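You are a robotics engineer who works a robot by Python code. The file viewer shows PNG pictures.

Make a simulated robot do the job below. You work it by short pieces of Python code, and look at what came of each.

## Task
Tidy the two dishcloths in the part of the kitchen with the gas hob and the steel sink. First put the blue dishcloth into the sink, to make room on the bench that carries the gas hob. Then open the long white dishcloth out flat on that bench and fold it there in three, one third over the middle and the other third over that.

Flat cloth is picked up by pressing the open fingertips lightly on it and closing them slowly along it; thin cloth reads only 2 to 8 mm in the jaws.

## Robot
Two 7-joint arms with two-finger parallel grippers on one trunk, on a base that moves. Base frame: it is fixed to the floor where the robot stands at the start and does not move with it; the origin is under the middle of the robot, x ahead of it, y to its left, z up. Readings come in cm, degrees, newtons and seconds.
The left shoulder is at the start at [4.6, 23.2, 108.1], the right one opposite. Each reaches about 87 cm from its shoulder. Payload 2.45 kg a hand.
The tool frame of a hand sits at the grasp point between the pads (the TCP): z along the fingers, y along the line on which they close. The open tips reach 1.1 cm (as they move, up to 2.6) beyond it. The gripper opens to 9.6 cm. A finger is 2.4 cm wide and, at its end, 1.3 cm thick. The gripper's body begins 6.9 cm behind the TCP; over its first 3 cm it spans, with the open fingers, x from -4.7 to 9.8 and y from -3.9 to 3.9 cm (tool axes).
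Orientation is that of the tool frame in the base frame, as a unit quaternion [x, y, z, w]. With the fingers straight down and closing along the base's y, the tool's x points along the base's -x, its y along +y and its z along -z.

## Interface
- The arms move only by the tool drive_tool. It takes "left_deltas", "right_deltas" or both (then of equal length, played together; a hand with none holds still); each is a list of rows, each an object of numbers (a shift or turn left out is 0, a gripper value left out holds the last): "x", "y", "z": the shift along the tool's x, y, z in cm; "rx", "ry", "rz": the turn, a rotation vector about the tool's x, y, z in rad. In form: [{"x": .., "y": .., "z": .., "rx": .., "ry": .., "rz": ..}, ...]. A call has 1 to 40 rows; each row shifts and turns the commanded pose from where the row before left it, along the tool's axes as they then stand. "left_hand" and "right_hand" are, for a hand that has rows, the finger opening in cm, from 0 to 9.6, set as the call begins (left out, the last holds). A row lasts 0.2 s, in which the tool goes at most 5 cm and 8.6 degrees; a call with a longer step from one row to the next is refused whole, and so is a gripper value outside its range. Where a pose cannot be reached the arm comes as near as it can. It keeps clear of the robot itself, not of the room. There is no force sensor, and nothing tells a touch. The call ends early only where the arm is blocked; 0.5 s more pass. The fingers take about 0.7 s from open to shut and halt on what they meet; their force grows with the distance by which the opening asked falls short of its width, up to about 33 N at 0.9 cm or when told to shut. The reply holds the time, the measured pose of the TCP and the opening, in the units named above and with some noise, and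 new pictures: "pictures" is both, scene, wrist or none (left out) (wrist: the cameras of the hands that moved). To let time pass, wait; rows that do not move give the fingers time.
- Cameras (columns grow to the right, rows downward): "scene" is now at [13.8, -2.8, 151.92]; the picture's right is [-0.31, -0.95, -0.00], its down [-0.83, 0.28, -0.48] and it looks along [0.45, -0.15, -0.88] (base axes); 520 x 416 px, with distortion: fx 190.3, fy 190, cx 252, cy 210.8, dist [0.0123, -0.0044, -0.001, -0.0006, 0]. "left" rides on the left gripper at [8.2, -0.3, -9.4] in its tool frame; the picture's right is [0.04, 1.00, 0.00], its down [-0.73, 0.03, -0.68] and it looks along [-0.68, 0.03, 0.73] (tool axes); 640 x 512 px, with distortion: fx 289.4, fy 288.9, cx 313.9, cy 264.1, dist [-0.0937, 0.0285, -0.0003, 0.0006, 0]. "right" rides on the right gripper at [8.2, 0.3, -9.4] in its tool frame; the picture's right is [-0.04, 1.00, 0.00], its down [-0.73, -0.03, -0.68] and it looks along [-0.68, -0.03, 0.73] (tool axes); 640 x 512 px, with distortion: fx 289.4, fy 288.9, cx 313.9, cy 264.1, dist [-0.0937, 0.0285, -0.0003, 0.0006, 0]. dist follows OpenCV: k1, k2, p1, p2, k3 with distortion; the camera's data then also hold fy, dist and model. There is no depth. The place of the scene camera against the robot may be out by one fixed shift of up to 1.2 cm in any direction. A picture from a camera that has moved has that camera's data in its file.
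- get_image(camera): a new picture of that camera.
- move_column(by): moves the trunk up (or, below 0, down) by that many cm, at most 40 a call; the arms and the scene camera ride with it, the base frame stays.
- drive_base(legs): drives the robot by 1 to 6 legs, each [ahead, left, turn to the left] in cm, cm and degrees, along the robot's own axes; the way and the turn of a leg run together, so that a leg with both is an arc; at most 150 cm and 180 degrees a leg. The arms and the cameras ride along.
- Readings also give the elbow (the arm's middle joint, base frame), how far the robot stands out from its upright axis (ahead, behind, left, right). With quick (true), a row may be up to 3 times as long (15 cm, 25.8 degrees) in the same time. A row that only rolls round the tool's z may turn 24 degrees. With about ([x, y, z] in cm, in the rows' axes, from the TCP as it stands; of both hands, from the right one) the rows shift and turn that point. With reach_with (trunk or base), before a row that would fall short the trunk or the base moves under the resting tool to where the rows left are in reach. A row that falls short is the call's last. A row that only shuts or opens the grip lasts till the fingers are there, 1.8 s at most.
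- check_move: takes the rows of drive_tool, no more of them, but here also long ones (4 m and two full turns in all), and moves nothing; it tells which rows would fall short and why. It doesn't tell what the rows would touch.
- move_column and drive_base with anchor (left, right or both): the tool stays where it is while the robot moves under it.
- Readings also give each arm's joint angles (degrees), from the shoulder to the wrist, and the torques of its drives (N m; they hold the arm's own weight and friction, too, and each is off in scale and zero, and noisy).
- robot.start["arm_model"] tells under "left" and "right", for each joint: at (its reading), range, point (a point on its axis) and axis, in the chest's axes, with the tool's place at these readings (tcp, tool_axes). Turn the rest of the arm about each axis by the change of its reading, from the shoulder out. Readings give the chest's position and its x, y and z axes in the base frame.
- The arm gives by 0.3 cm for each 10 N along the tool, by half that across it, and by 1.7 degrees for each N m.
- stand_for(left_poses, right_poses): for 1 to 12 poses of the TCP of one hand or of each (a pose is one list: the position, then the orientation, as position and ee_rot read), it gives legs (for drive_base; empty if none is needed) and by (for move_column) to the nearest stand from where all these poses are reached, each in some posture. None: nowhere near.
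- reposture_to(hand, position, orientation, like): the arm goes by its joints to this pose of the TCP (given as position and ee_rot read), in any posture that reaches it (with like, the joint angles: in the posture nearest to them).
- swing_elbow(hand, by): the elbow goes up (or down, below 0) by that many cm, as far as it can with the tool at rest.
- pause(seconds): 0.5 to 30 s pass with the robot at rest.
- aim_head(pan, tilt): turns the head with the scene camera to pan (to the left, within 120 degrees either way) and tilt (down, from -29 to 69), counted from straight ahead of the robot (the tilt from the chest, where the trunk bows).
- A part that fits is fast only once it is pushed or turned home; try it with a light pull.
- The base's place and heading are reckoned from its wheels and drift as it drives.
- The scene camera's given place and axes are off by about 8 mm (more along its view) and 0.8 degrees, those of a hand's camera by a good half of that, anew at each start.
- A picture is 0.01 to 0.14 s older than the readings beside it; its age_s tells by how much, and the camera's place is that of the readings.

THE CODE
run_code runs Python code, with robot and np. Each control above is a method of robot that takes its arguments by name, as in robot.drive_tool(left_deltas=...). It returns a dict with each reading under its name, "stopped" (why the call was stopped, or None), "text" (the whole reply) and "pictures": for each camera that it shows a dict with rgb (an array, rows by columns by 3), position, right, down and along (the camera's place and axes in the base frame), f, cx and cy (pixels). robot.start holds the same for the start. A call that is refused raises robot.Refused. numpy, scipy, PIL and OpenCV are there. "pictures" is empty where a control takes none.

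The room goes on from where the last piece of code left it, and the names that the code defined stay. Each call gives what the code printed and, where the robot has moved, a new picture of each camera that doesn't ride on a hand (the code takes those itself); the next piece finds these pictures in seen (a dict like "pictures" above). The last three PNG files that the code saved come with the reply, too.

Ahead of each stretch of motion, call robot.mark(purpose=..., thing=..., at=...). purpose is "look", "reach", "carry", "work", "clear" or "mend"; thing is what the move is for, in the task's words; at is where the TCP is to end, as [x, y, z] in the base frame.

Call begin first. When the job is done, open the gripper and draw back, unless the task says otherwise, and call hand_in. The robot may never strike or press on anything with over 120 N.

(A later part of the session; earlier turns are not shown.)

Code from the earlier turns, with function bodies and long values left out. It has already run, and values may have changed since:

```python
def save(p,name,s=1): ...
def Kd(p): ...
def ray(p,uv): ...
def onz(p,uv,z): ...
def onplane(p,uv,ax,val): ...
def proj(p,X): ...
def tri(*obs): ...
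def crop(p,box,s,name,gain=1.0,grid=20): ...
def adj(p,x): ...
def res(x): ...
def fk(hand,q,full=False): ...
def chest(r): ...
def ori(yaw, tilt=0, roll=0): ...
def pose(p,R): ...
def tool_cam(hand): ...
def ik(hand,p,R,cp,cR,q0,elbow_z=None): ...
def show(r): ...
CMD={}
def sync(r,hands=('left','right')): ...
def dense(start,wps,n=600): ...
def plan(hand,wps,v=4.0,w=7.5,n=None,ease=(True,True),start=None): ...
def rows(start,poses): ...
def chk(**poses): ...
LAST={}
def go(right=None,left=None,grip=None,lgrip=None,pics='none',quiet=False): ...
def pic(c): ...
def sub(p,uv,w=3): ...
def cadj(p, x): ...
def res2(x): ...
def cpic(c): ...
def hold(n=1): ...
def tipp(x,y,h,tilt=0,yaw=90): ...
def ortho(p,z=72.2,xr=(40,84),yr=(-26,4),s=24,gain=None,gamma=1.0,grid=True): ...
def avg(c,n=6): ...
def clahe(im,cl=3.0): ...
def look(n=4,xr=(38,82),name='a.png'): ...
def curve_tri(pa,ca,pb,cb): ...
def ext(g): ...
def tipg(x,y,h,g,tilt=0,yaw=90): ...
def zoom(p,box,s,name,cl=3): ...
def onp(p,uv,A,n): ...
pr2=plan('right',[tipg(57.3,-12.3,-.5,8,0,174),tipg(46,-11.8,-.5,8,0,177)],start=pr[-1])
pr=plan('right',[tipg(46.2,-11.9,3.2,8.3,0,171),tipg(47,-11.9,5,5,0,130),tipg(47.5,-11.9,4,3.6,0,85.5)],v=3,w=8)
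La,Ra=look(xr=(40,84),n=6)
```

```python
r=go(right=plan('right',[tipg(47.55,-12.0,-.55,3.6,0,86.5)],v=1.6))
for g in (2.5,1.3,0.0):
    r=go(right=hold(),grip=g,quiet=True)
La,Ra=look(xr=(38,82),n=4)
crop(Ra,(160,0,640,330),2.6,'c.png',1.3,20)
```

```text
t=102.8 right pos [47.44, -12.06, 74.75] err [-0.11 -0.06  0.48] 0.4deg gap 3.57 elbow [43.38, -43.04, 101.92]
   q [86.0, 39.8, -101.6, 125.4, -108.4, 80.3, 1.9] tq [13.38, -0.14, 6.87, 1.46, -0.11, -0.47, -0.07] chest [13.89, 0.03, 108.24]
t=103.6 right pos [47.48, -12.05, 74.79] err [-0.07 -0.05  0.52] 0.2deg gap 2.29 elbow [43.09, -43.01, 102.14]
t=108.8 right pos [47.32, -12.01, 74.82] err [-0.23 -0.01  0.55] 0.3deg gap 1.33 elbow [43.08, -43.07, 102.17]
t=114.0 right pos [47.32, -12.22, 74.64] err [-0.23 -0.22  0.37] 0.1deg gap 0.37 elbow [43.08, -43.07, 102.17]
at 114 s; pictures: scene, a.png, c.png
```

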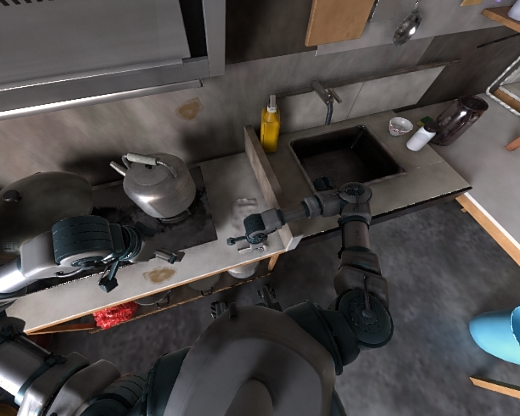

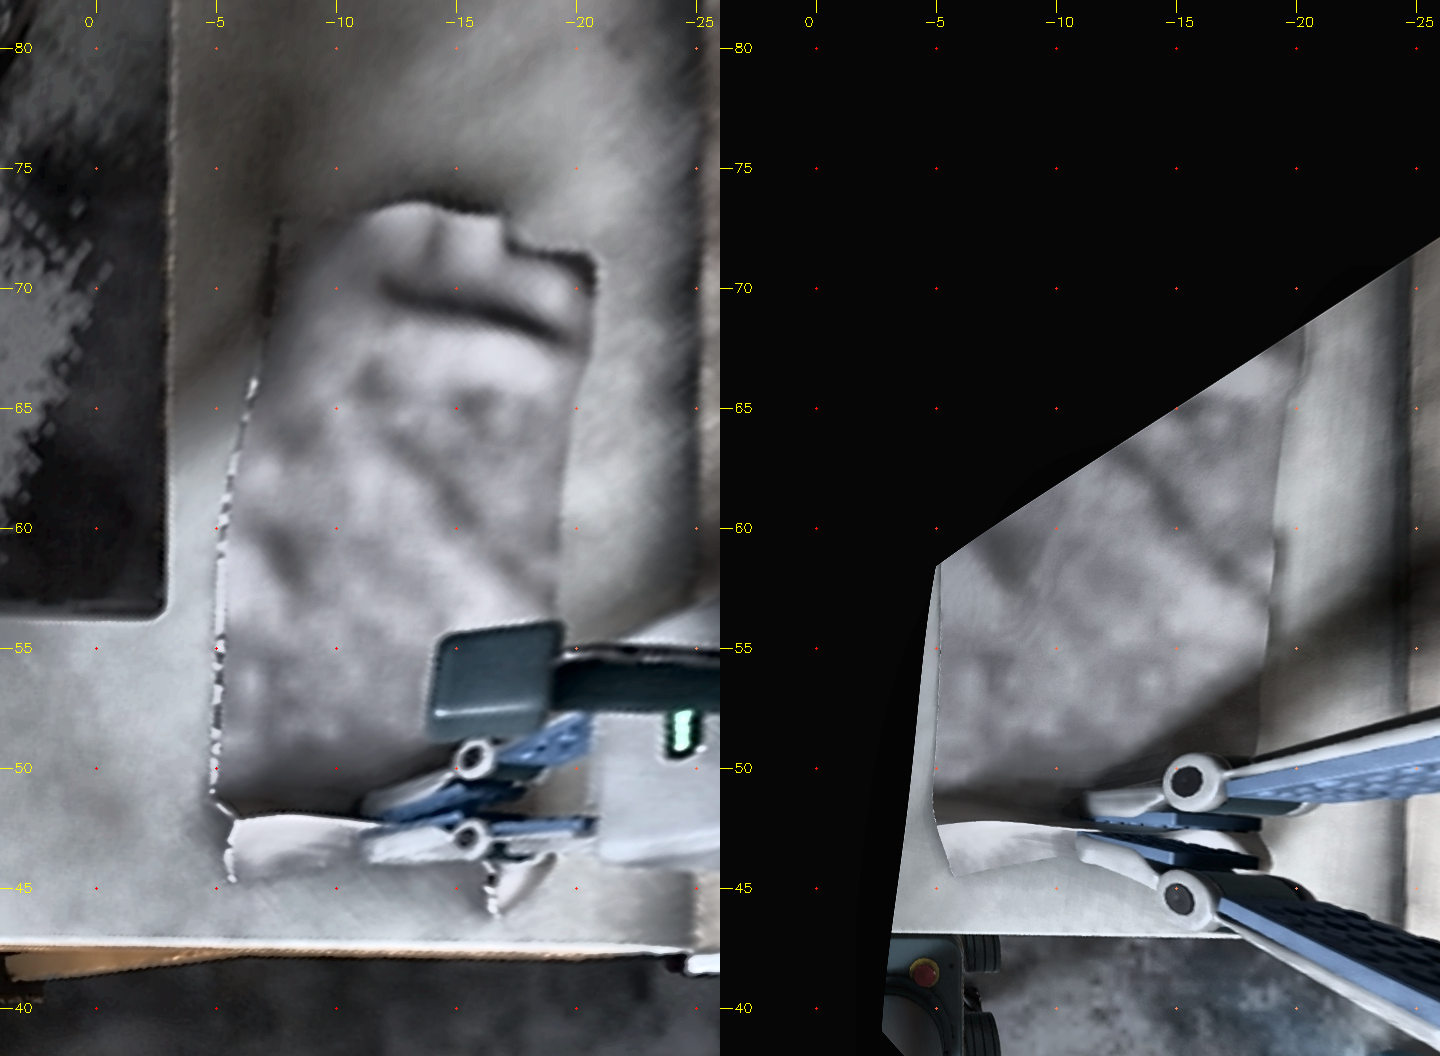

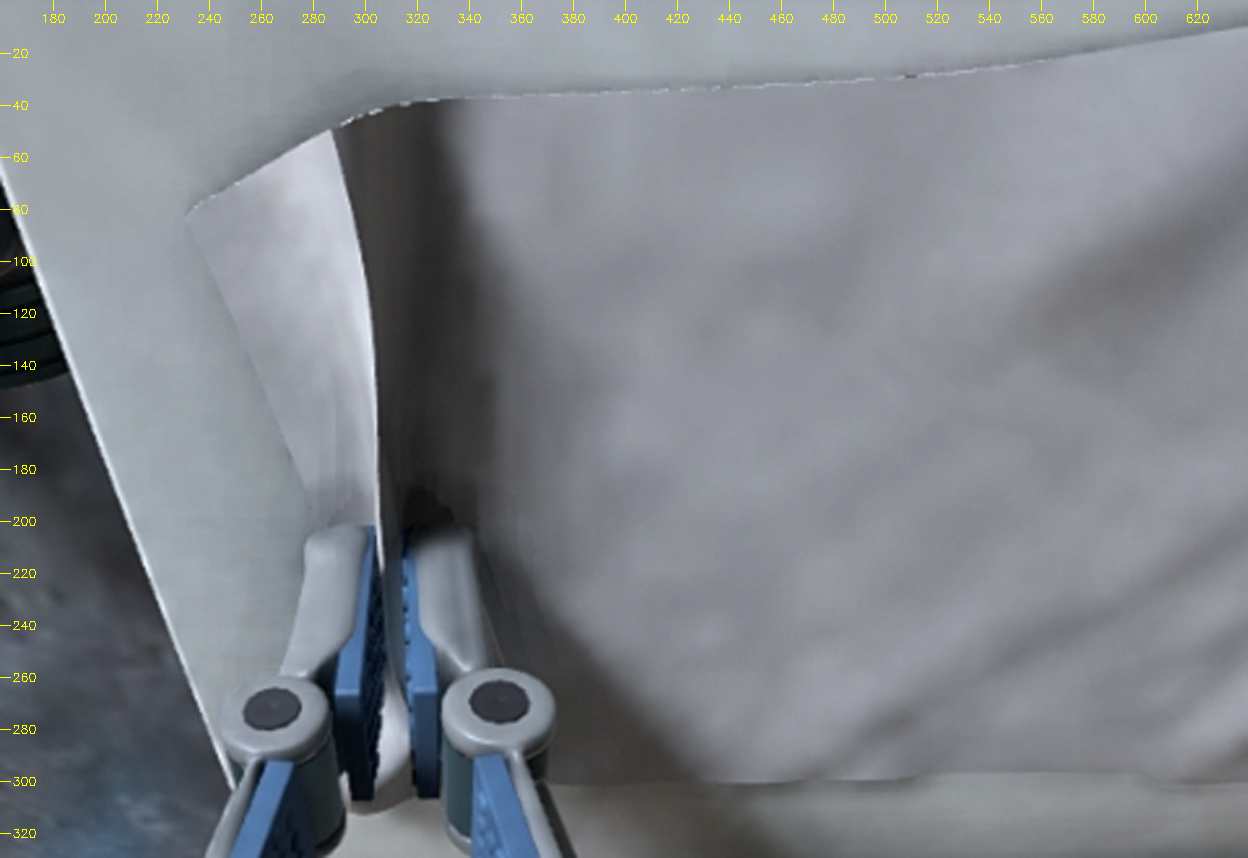

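```python
Rw=[tipg(48.4,-12.05,3,0,0,86.5),tipg(50.4,-12.1,5.2,0,-8,86.5),tipg(53,-12.2,5.9,0,-20,86.5),tipg(55.7,-12.35,4.5,0,-32,86.5),tipg(57.2,-12.45,1.7,0,-40,86.5)]
pr=plan('right',Rw,v=1.5,w=5); print(len(pr)); chk(right=pr)
r=LAST['r']; q=np.array(r['right_joint angles'],float)
for p,Q in pr[::3]+pr[-1:]:
    q,e,pts=ik('right',p,Q,*chest(r),q); print(p.round(0),q.round(0),round(e,2),pts[3].round(0),pts[5].round(0))
```

```text
14
every row is in reach
[ 48. -12.  75.] [  86.   40. -101.  124. -108.   80.    0.] 0.0 [ 43. -43. 102.] [ 48. -12.  95.]
[ 49. -12.  79.] [  90.   41.  -98.  123. -100.   82.   -3.] 0.0 [ 43. -43. 104.] [ 50. -12.  99.]
[ 53. -12.  80.] [ 90.  36. -94. 106. -84.  89. -17.] 0.0 [ 45. -41. 104.] [ 58. -12. 100.]
[ 56. -12.  79.] [ 87.  29. -92.  84. -74.  98. -30.] 0.0 [ 47. -37. 102.] [ 66. -12.  97.]
[ 59. -12.  76.] [ 83.  20. -93.  64. -71. 105. -41.] 0.0 [ 48. -32. 100.] [ 72. -12.  92.]
[ 59. -12.  76.] [ 83.  19. -93.  61. -71. 106. -43.] 0.0 [ 48. -31. 100.] [ 72. -12.  92.]
at 114 s; pictures: scene
```

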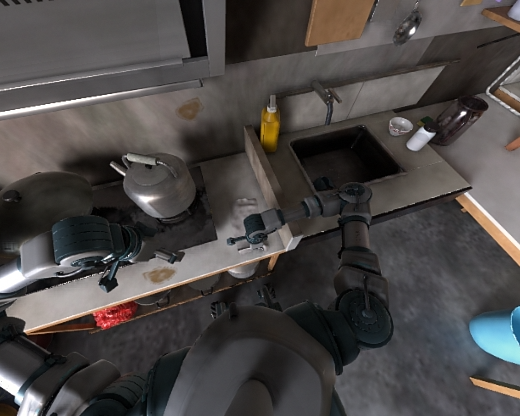

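```python
robot.mark(purpose='work',thing='long white dishcloth',at=[58.8,-12.45,75.8])
r=go(right=pr)
La,Ra=look(xr=(38,82),n=4)
zoom(La,(220,110,360,240),8,'b.png'); crop(Ra,(100,0,560,330),2.8,'c.png',1.3,20)
```

```text
t=117.3 right pos [58.86, -12.55, 76.02] err [ 0.09 -0.1   0.2 ] 0.4deg gap 0.22 elbow [47.62, -32.14, 100.09]
   q [83.9, 20.3, -94.8, 64.1, -69.5, 104.6, -40.9] tq [21.54, -0.24, 8.14, 0.85, 0.72, 0.6, -0.11] chest [14.03, 0.2, 108.23]
at 118 s; pictures: scene, a.png, b.png, c.png
```

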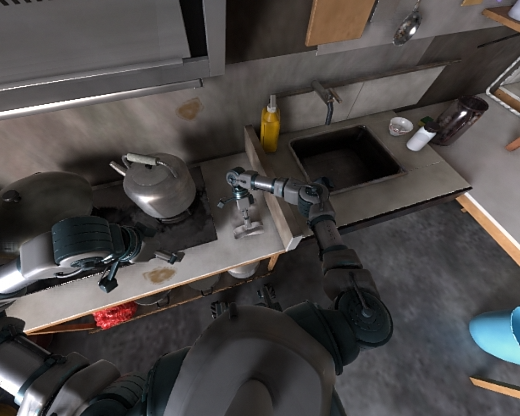

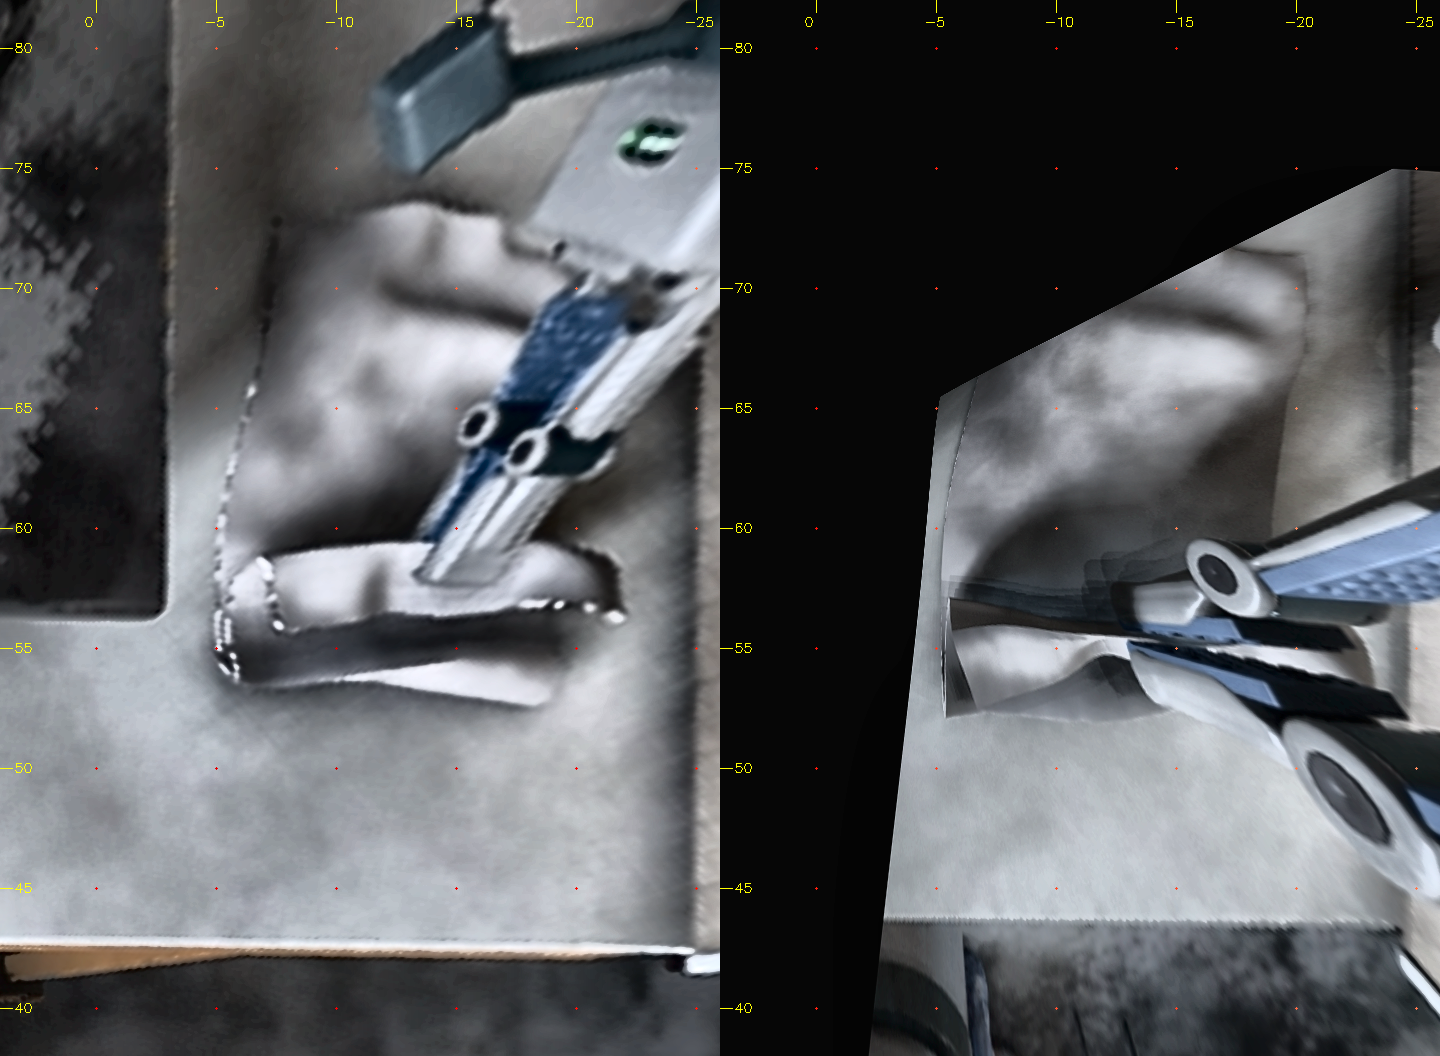

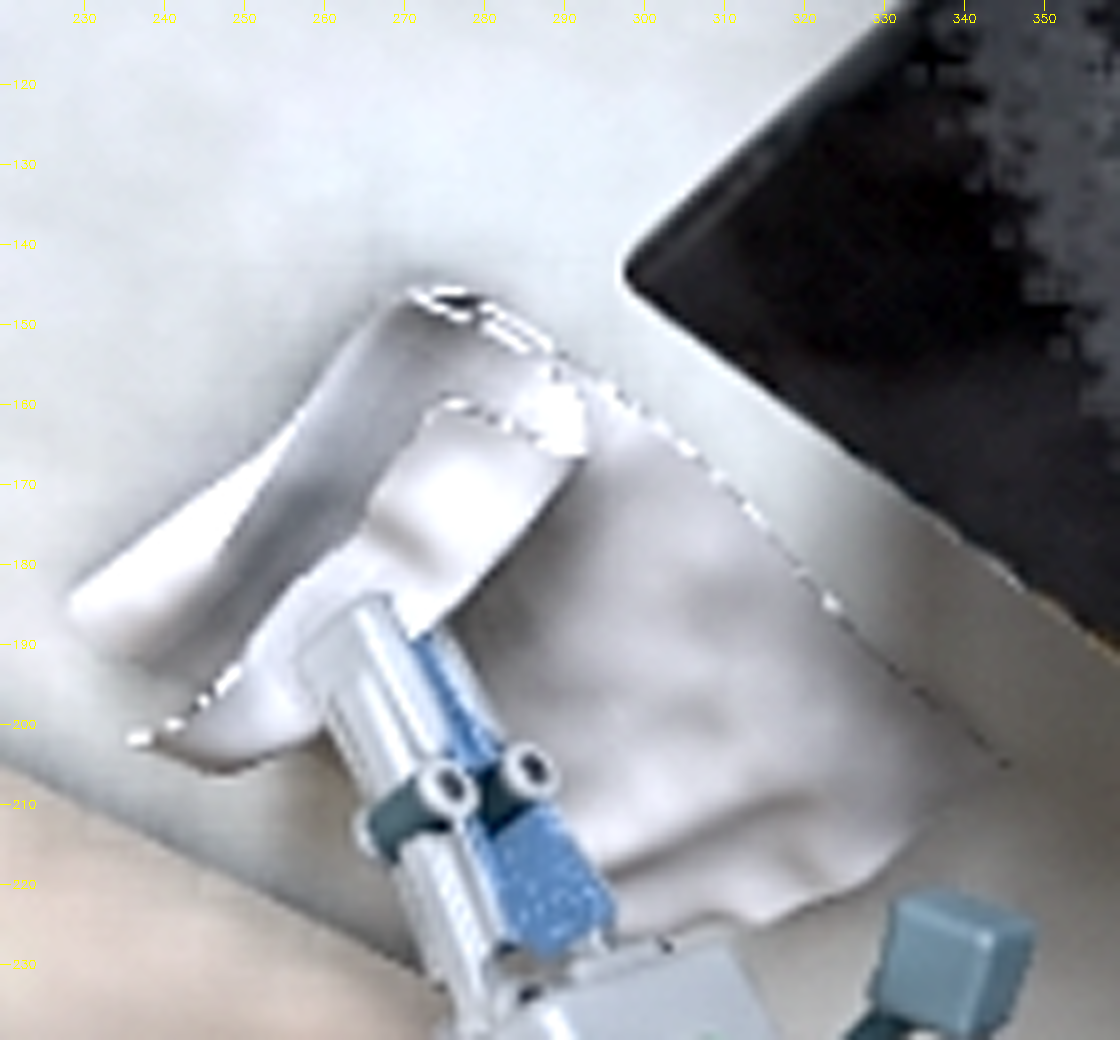

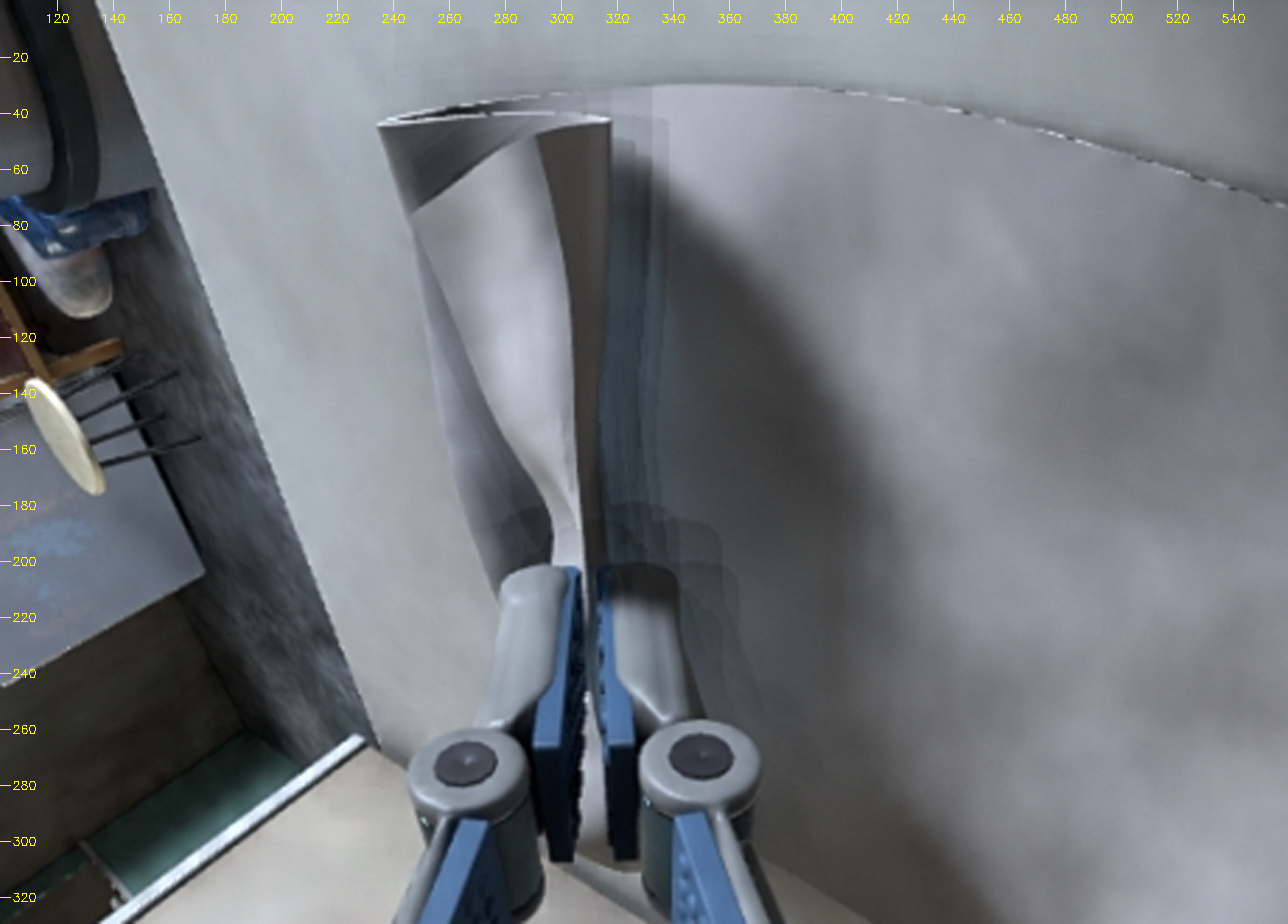

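```python
robot.mark(purpose='work',thing='long white dishcloth',at=[59,-12.45,76.2])
r=go(right=plan('right',[tipg(57.3,-12.45,2.1,3,-40,86.5)],n=2),grip=3.0)
La,Ra=look(xr=(38,82),n=4)
zoom(La,(220,110,360,240),8,'b.png'); crop(Ra,(100,0,560,330),2.8,'c.png',1.3,20)
```

```text
t=118.4 right pos [58.98, -12.58, 76.44] err [ 0.01 -0.13  0.1 ] 0.4deg gap 3.06 elbow [47.89, -32.34, 100.53]
   q [84.3, 20.1, -94.6, 63.8, -69.3, 105.1, -40.9] tq [22.38, -0.39, 8.22, 0.69, 0.68, 0.6, -0.09] chest [14.04, 0.2, 108.23]
code26:9: RuntimeWarning: overflow encountered in cast
  im=cv2.remap(p['rgb'],u.reshape(Xg.shape).astype(np.float32),v.reshape(Xg.shape).astype(np.float32),cv2.INTER_CUBIC)
at 118 s; pictures: scene, a.png, b.png, c.png
```

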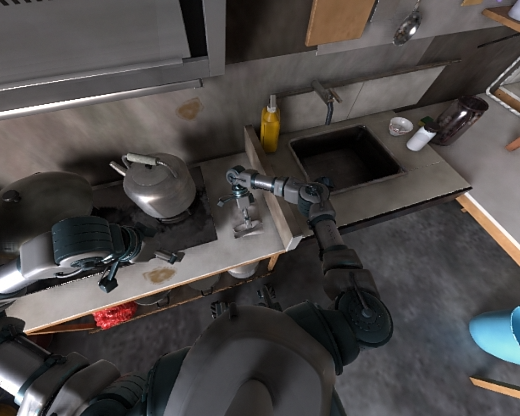

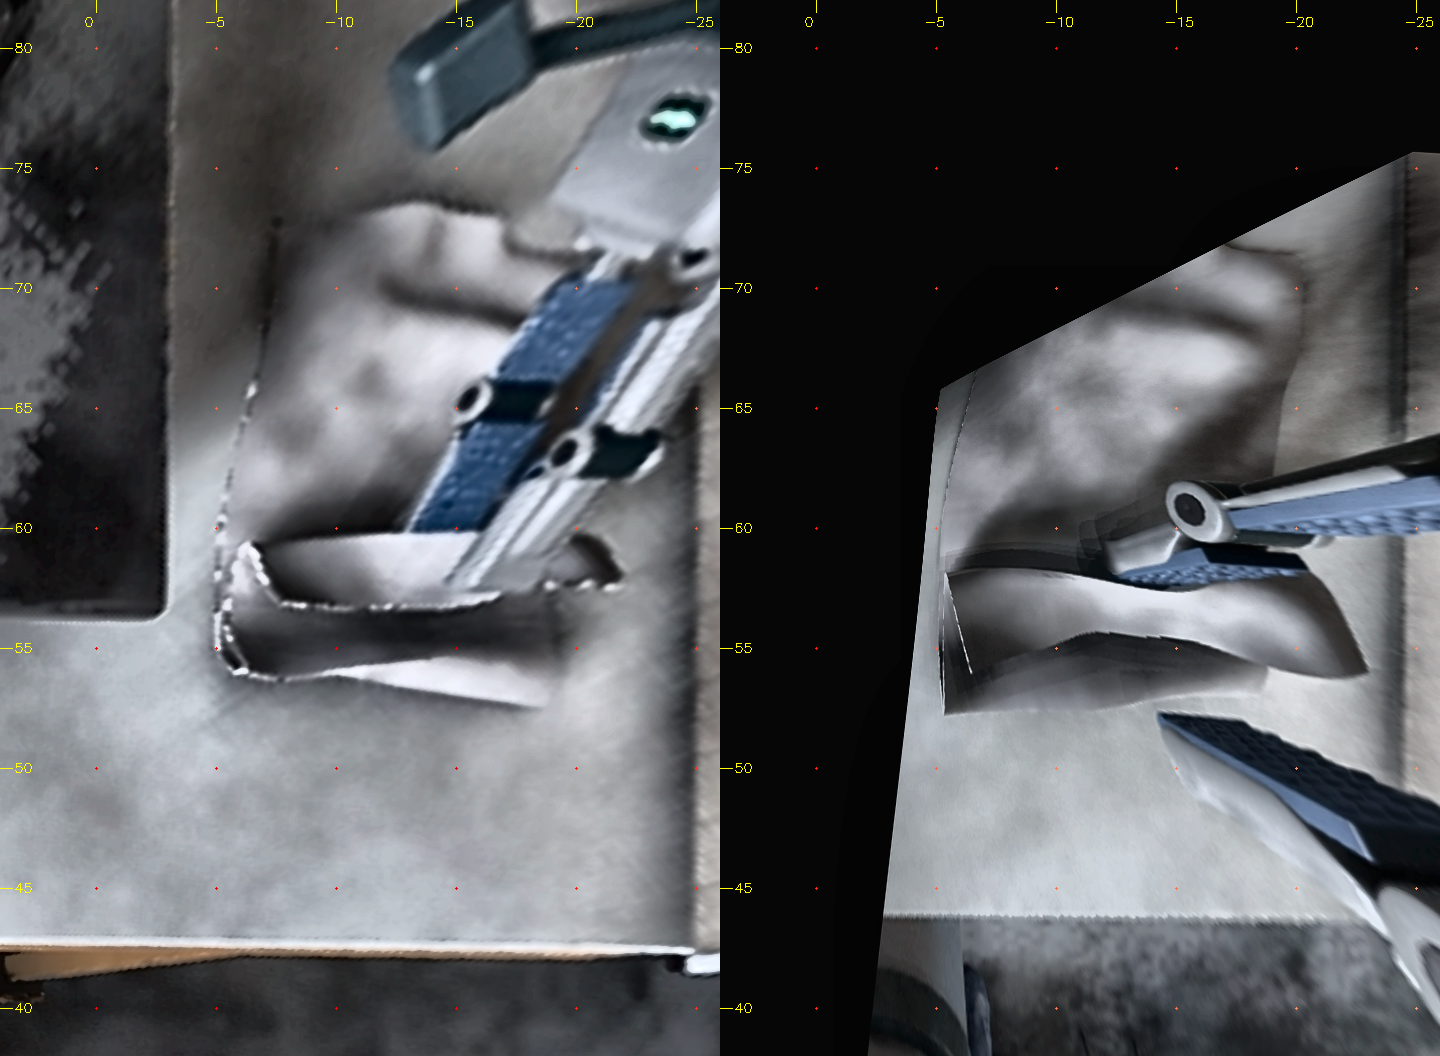

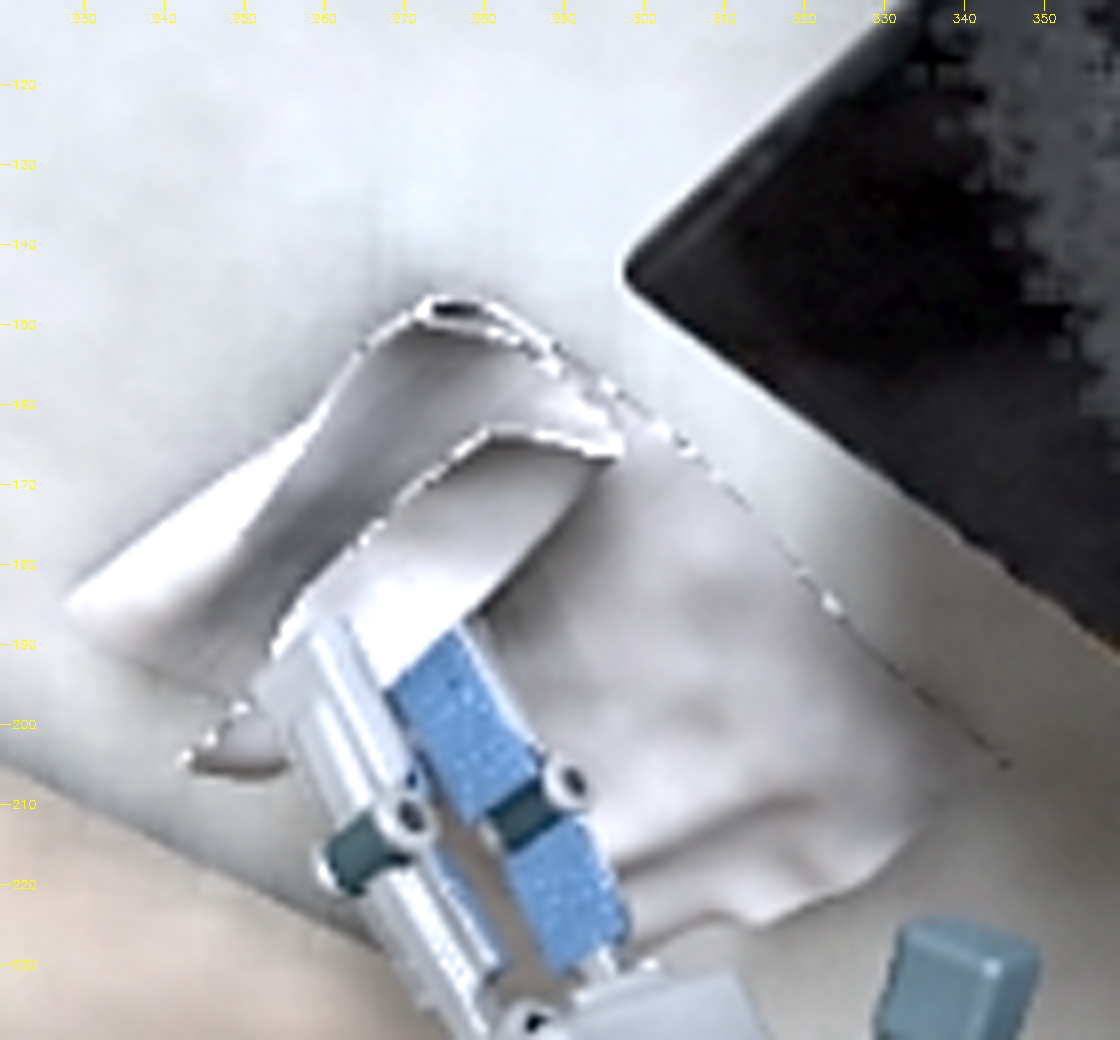

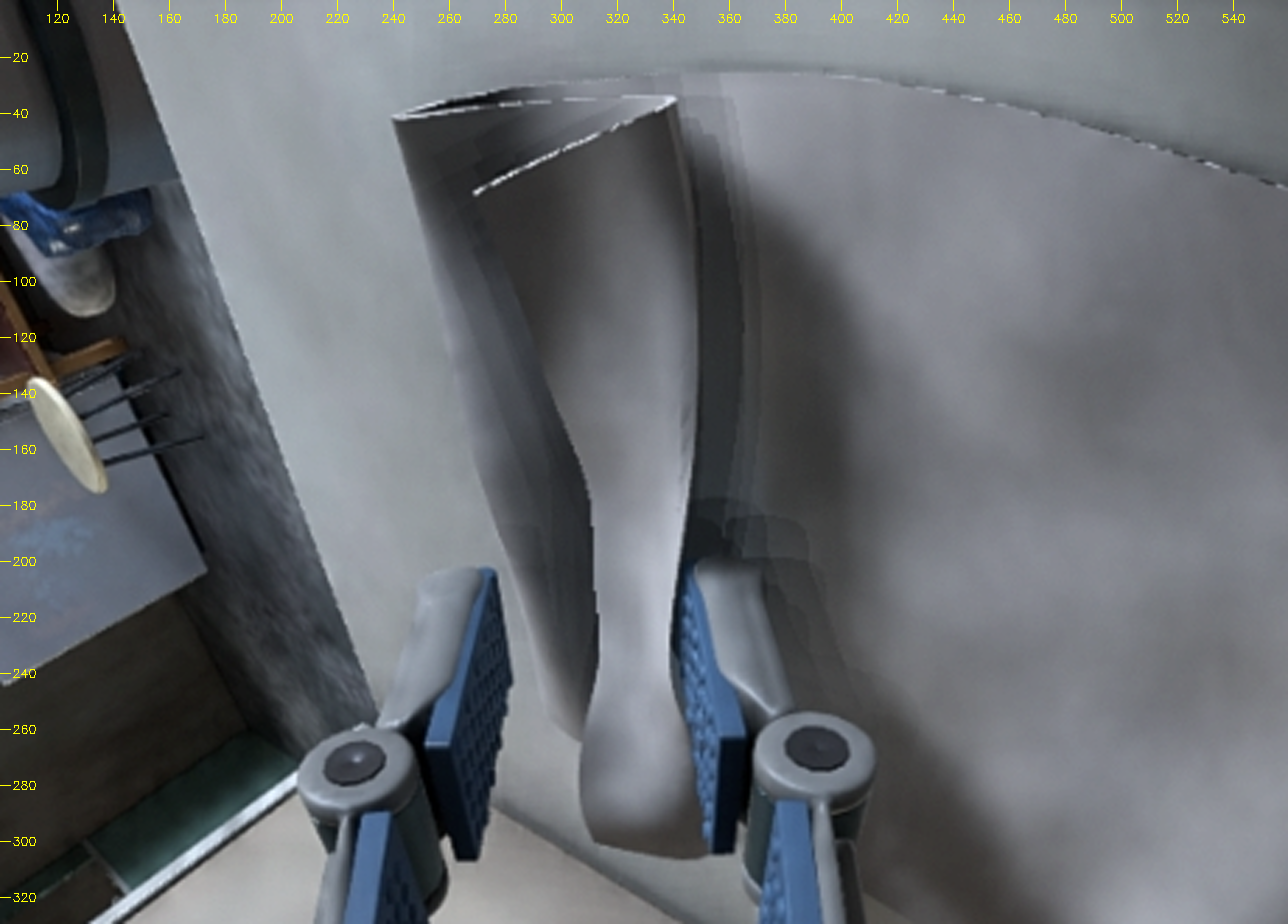

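```python
print('hem L corner',tri((La,(281,163.5)),(Ra,(268.5,68))))
print('crest L',tri((La,(297,166.5)),(Ra,(341,34))))
print('hem R corner',tri((La,(242,205)),(Ra,(312,301))))
print('fold L',tri((La,(271.5,148.5)),(Ra,(240,42))))
curve_tri(La,[(274,168),(268,173),(262,180),(256,185.5)],Ra,[(268.5,68),(283,105),(296,142),(306,165),(311,182),(313,220),(313,242),(307,268),(312,301)])
print('fold R',onz(La,(227,185),72.3).round(1),onz(La,(227,185),72.8).round(1))
p,Q=CMD['right']
for sg in(-1,1): print('pad tip',(p+Q.apply([0,sg*1.5,2.6])).round(2),'outer',(p+Q.apply([0,sg*2.7,2.3])).round(2))
```

```text
hem L corner (array([56.08, -6.14, 74.11]), [0.06, 0.06])
crest L (array([58.85, -5.39, 73.29]), [0.15, 0.15])
hem R corner (array([ 56.49, -19.23,  74.39]), [0.04, 0.04])
fold L (array([53.56, -5.32, 73.25]), [0.09, 0.09])
(274, 168) [[56.09, -8.27, 73.47]]
(268, 173) [[56.22, -10.32, 72.98]]
(262, 180) [[56.36, -12.39, 73.0]]
(256, 185.5) [[56.26, -14.19, 73.11]]
fold R [ 52.5 -18.6  72.3] [ 52.4 -18.   72.8]
pad tip [ 56.15 -12.36  75.31] outer [ 55.42 -12.29  76.31]
pad tip [ 58.44 -12.54  73.38] outer [ 59.55 -12.61  72.84]
at 118 s; pictures: none, as the robot has not moved
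```

```python
pr=plan('right',[tipg(59.0,-12.5,3.8,3,-36,86.5),tipg(57.6,-12.45,5.2,2,-16,87),tipg(54.7,-12.3,3.4,0.3,7,88)],v=2,w=7.5); print(len(pr)); chk(right=pr)
r=go(right=pr[:4],quiet=True); r=go(right=pr[4:],grip=0.3)
La,Ra=look(xr=(38,82),n=4)
zoom(La,(220,110,360,240),8,'b.png'); crop(Ra,(100,0,560,330),2.8,'c.png',1.3,20)
```

```text
9
every row is in reach
t=119.7 right pos [59.18, -12.53, 79.96] err [ 0.04 -0.06  0.19] 0.4deg gap 3.06 elbow [46.75, -37.26, 104.4]
t=121.1 right pos [54.24, -12.27, 78.31] err [-0.16  0.03  0.2 ] 0.3deg gap 0.27 elbow [43.53, -42.74, 104.81]
   q [91.4, 39.4, -99.8, 119.5, -108.1, 79.9, -5.1] tq [16.57, 0.58, 9.02, 1.01, -0.04, -0.16, -0.08] chest [13.97, 0.01, 108.33]
at 121 s; pictures: scene, a.png, b.png, c.png
```

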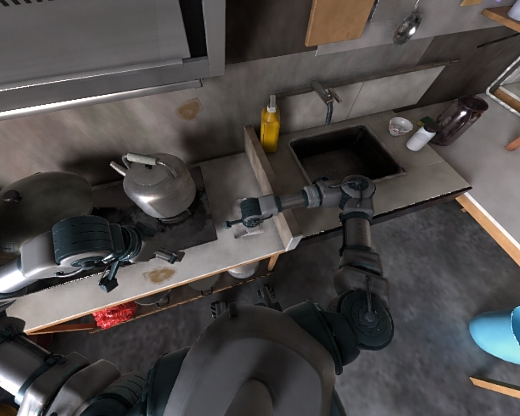

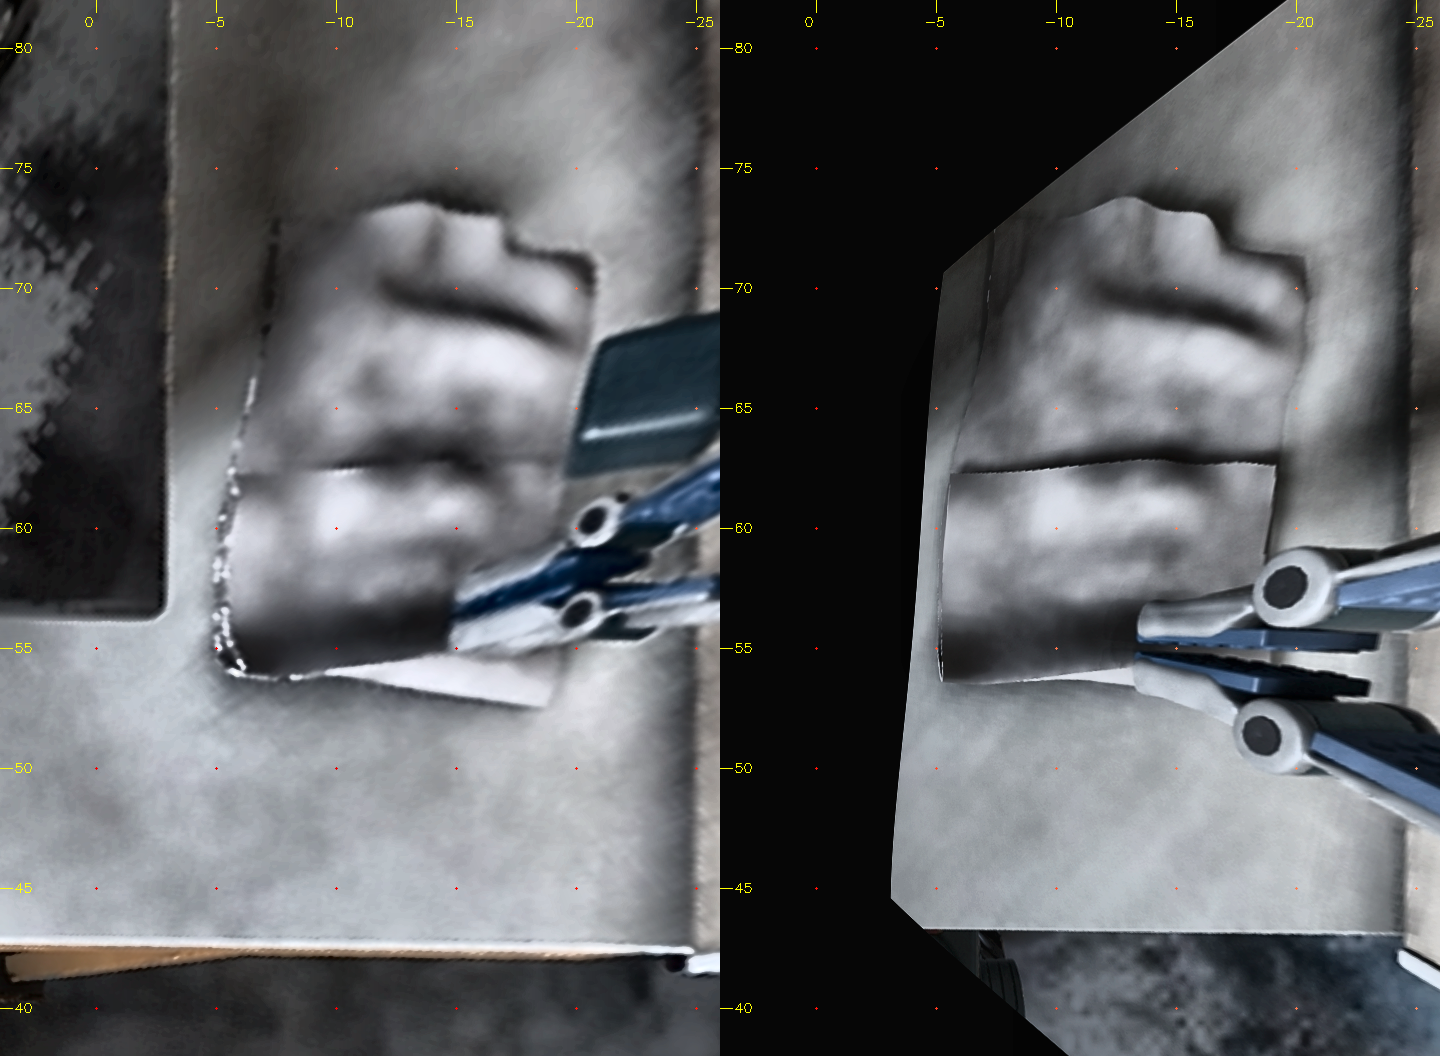

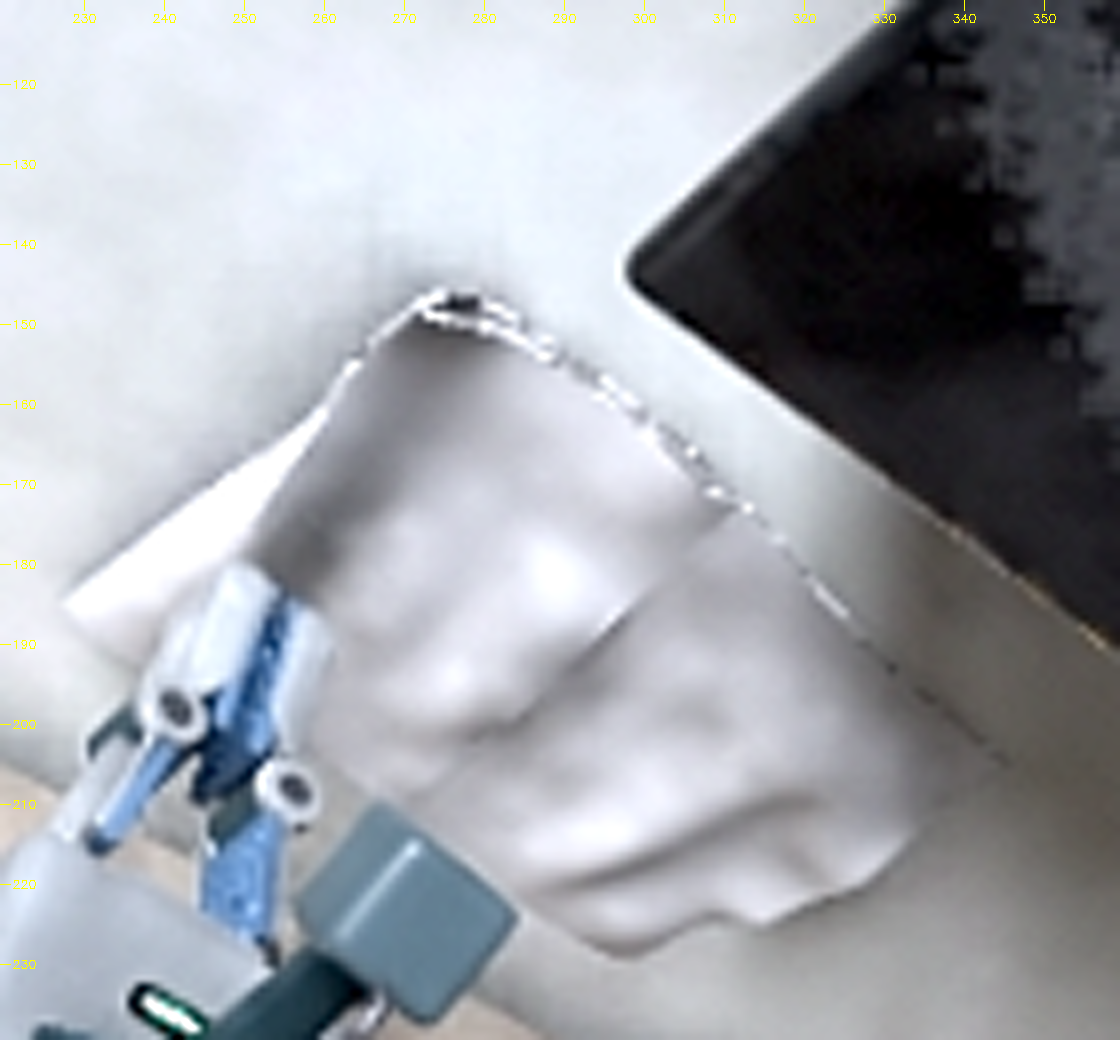

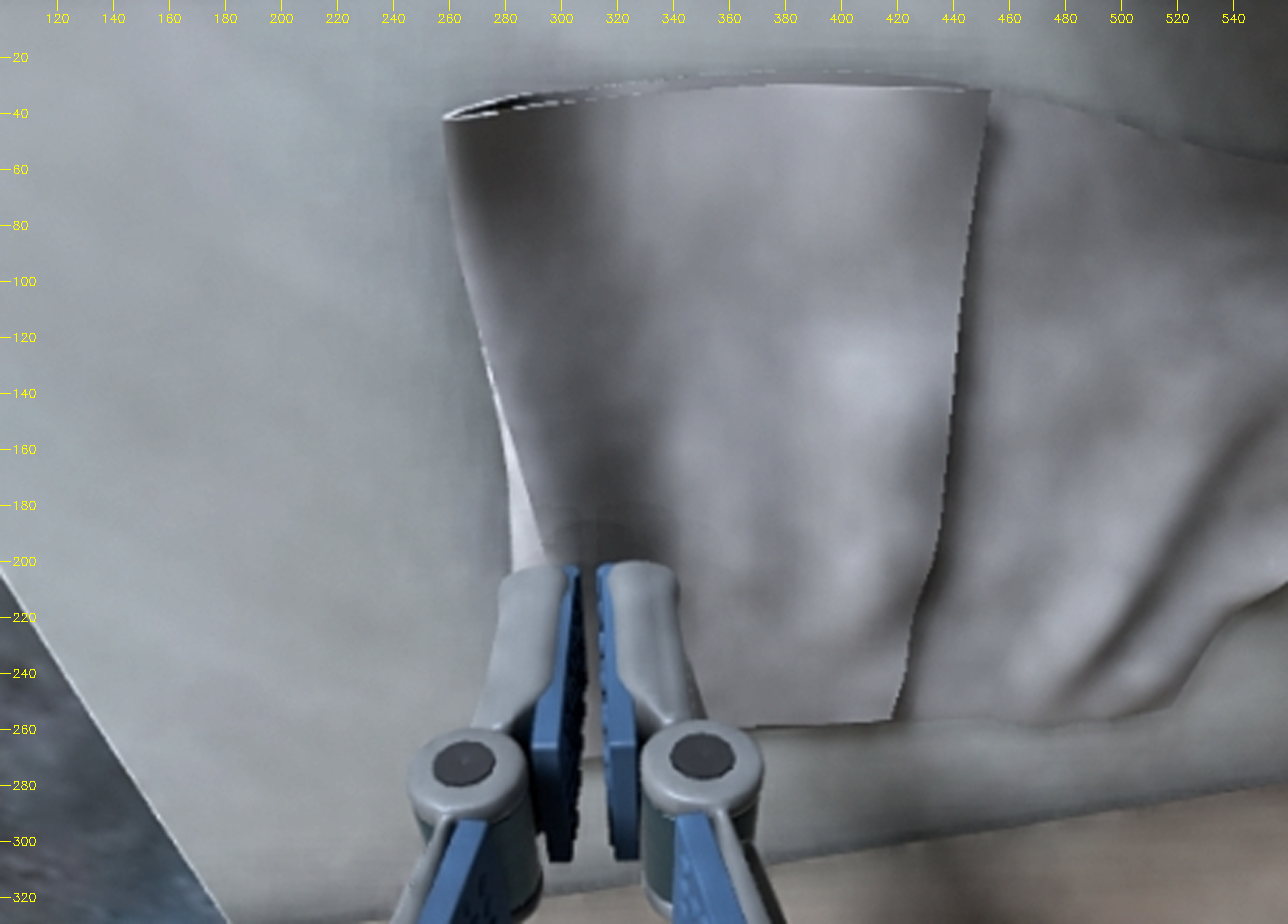

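```python
robot.mark(purpose='reach',thing='long white dishcloth',at=[69.4,-13.6,74.3])
pr=plan('right',[tipg(62,-13,5,4,3,86),tipg(69.4,-13.6,3.8,4,0,83)],v=3.2)
r=go(right=pr,grip=4.0)
La,Ra=look(xr=(38,82),n=4)
zoom(Ra,(100,0,480,330),3.3,'c.png')
q0=np.array(r['right_joint angles'],float)
for ez in (None,106,112):
    q=q0
    for w in [tipg(69.4,-13.6,0,0,0,83),tipg(65,-13.2,6,0,20,85),tipg(61.2,-12.9,2,0,38,87)]:
        q,e,pts=ik('right',*w,*chest(r),q,ez)
    E,W=pts[3],pts[5]; t=(-24.5-W[1])/(E[1]-W[1])
    print(ez,q.round(0),round(e,2),E.round(0),W.round(0),'over divider',(W+t*(E-W)).round(1))
```

```text
t=122.8 right pos [69.31, -13.66, 78.9] err [-0.09 -0.06  0.31] 0.1deg gap 3.96 elbow [47.11, -36.26, 104.99]
   q [92.1, 27.6, -95.9, 79.0, -93.2, 81.0, -31.1] tq [22.1, 0.82, 9.16, 0.52, -0.04, -0.11, -0.04] chest [14.09, 0.05, 108.12]
None [  81.   42. -102.  124. -152.   79.    7.] 0.0 [ 42. -43. 100.] [ 47. -13.  92.] over divider [ 45.1 -24.5  95.3]
106 [  96.   38. -118.  124. -149.   72.   18.] 0.0 [ 44. -42. 106.] [ 47. -13.  92.] over divider [ 46.  -24.5  97.9]
112 [ 108.   30. -133.  124. -147.   65.   31.] 0.0 [ 46. -38. 112.] [ 47. -13.  92.] over divider [ 46.7 -24.5 101.4]
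at 123 s; pictures: scene, a.png, c.png
```

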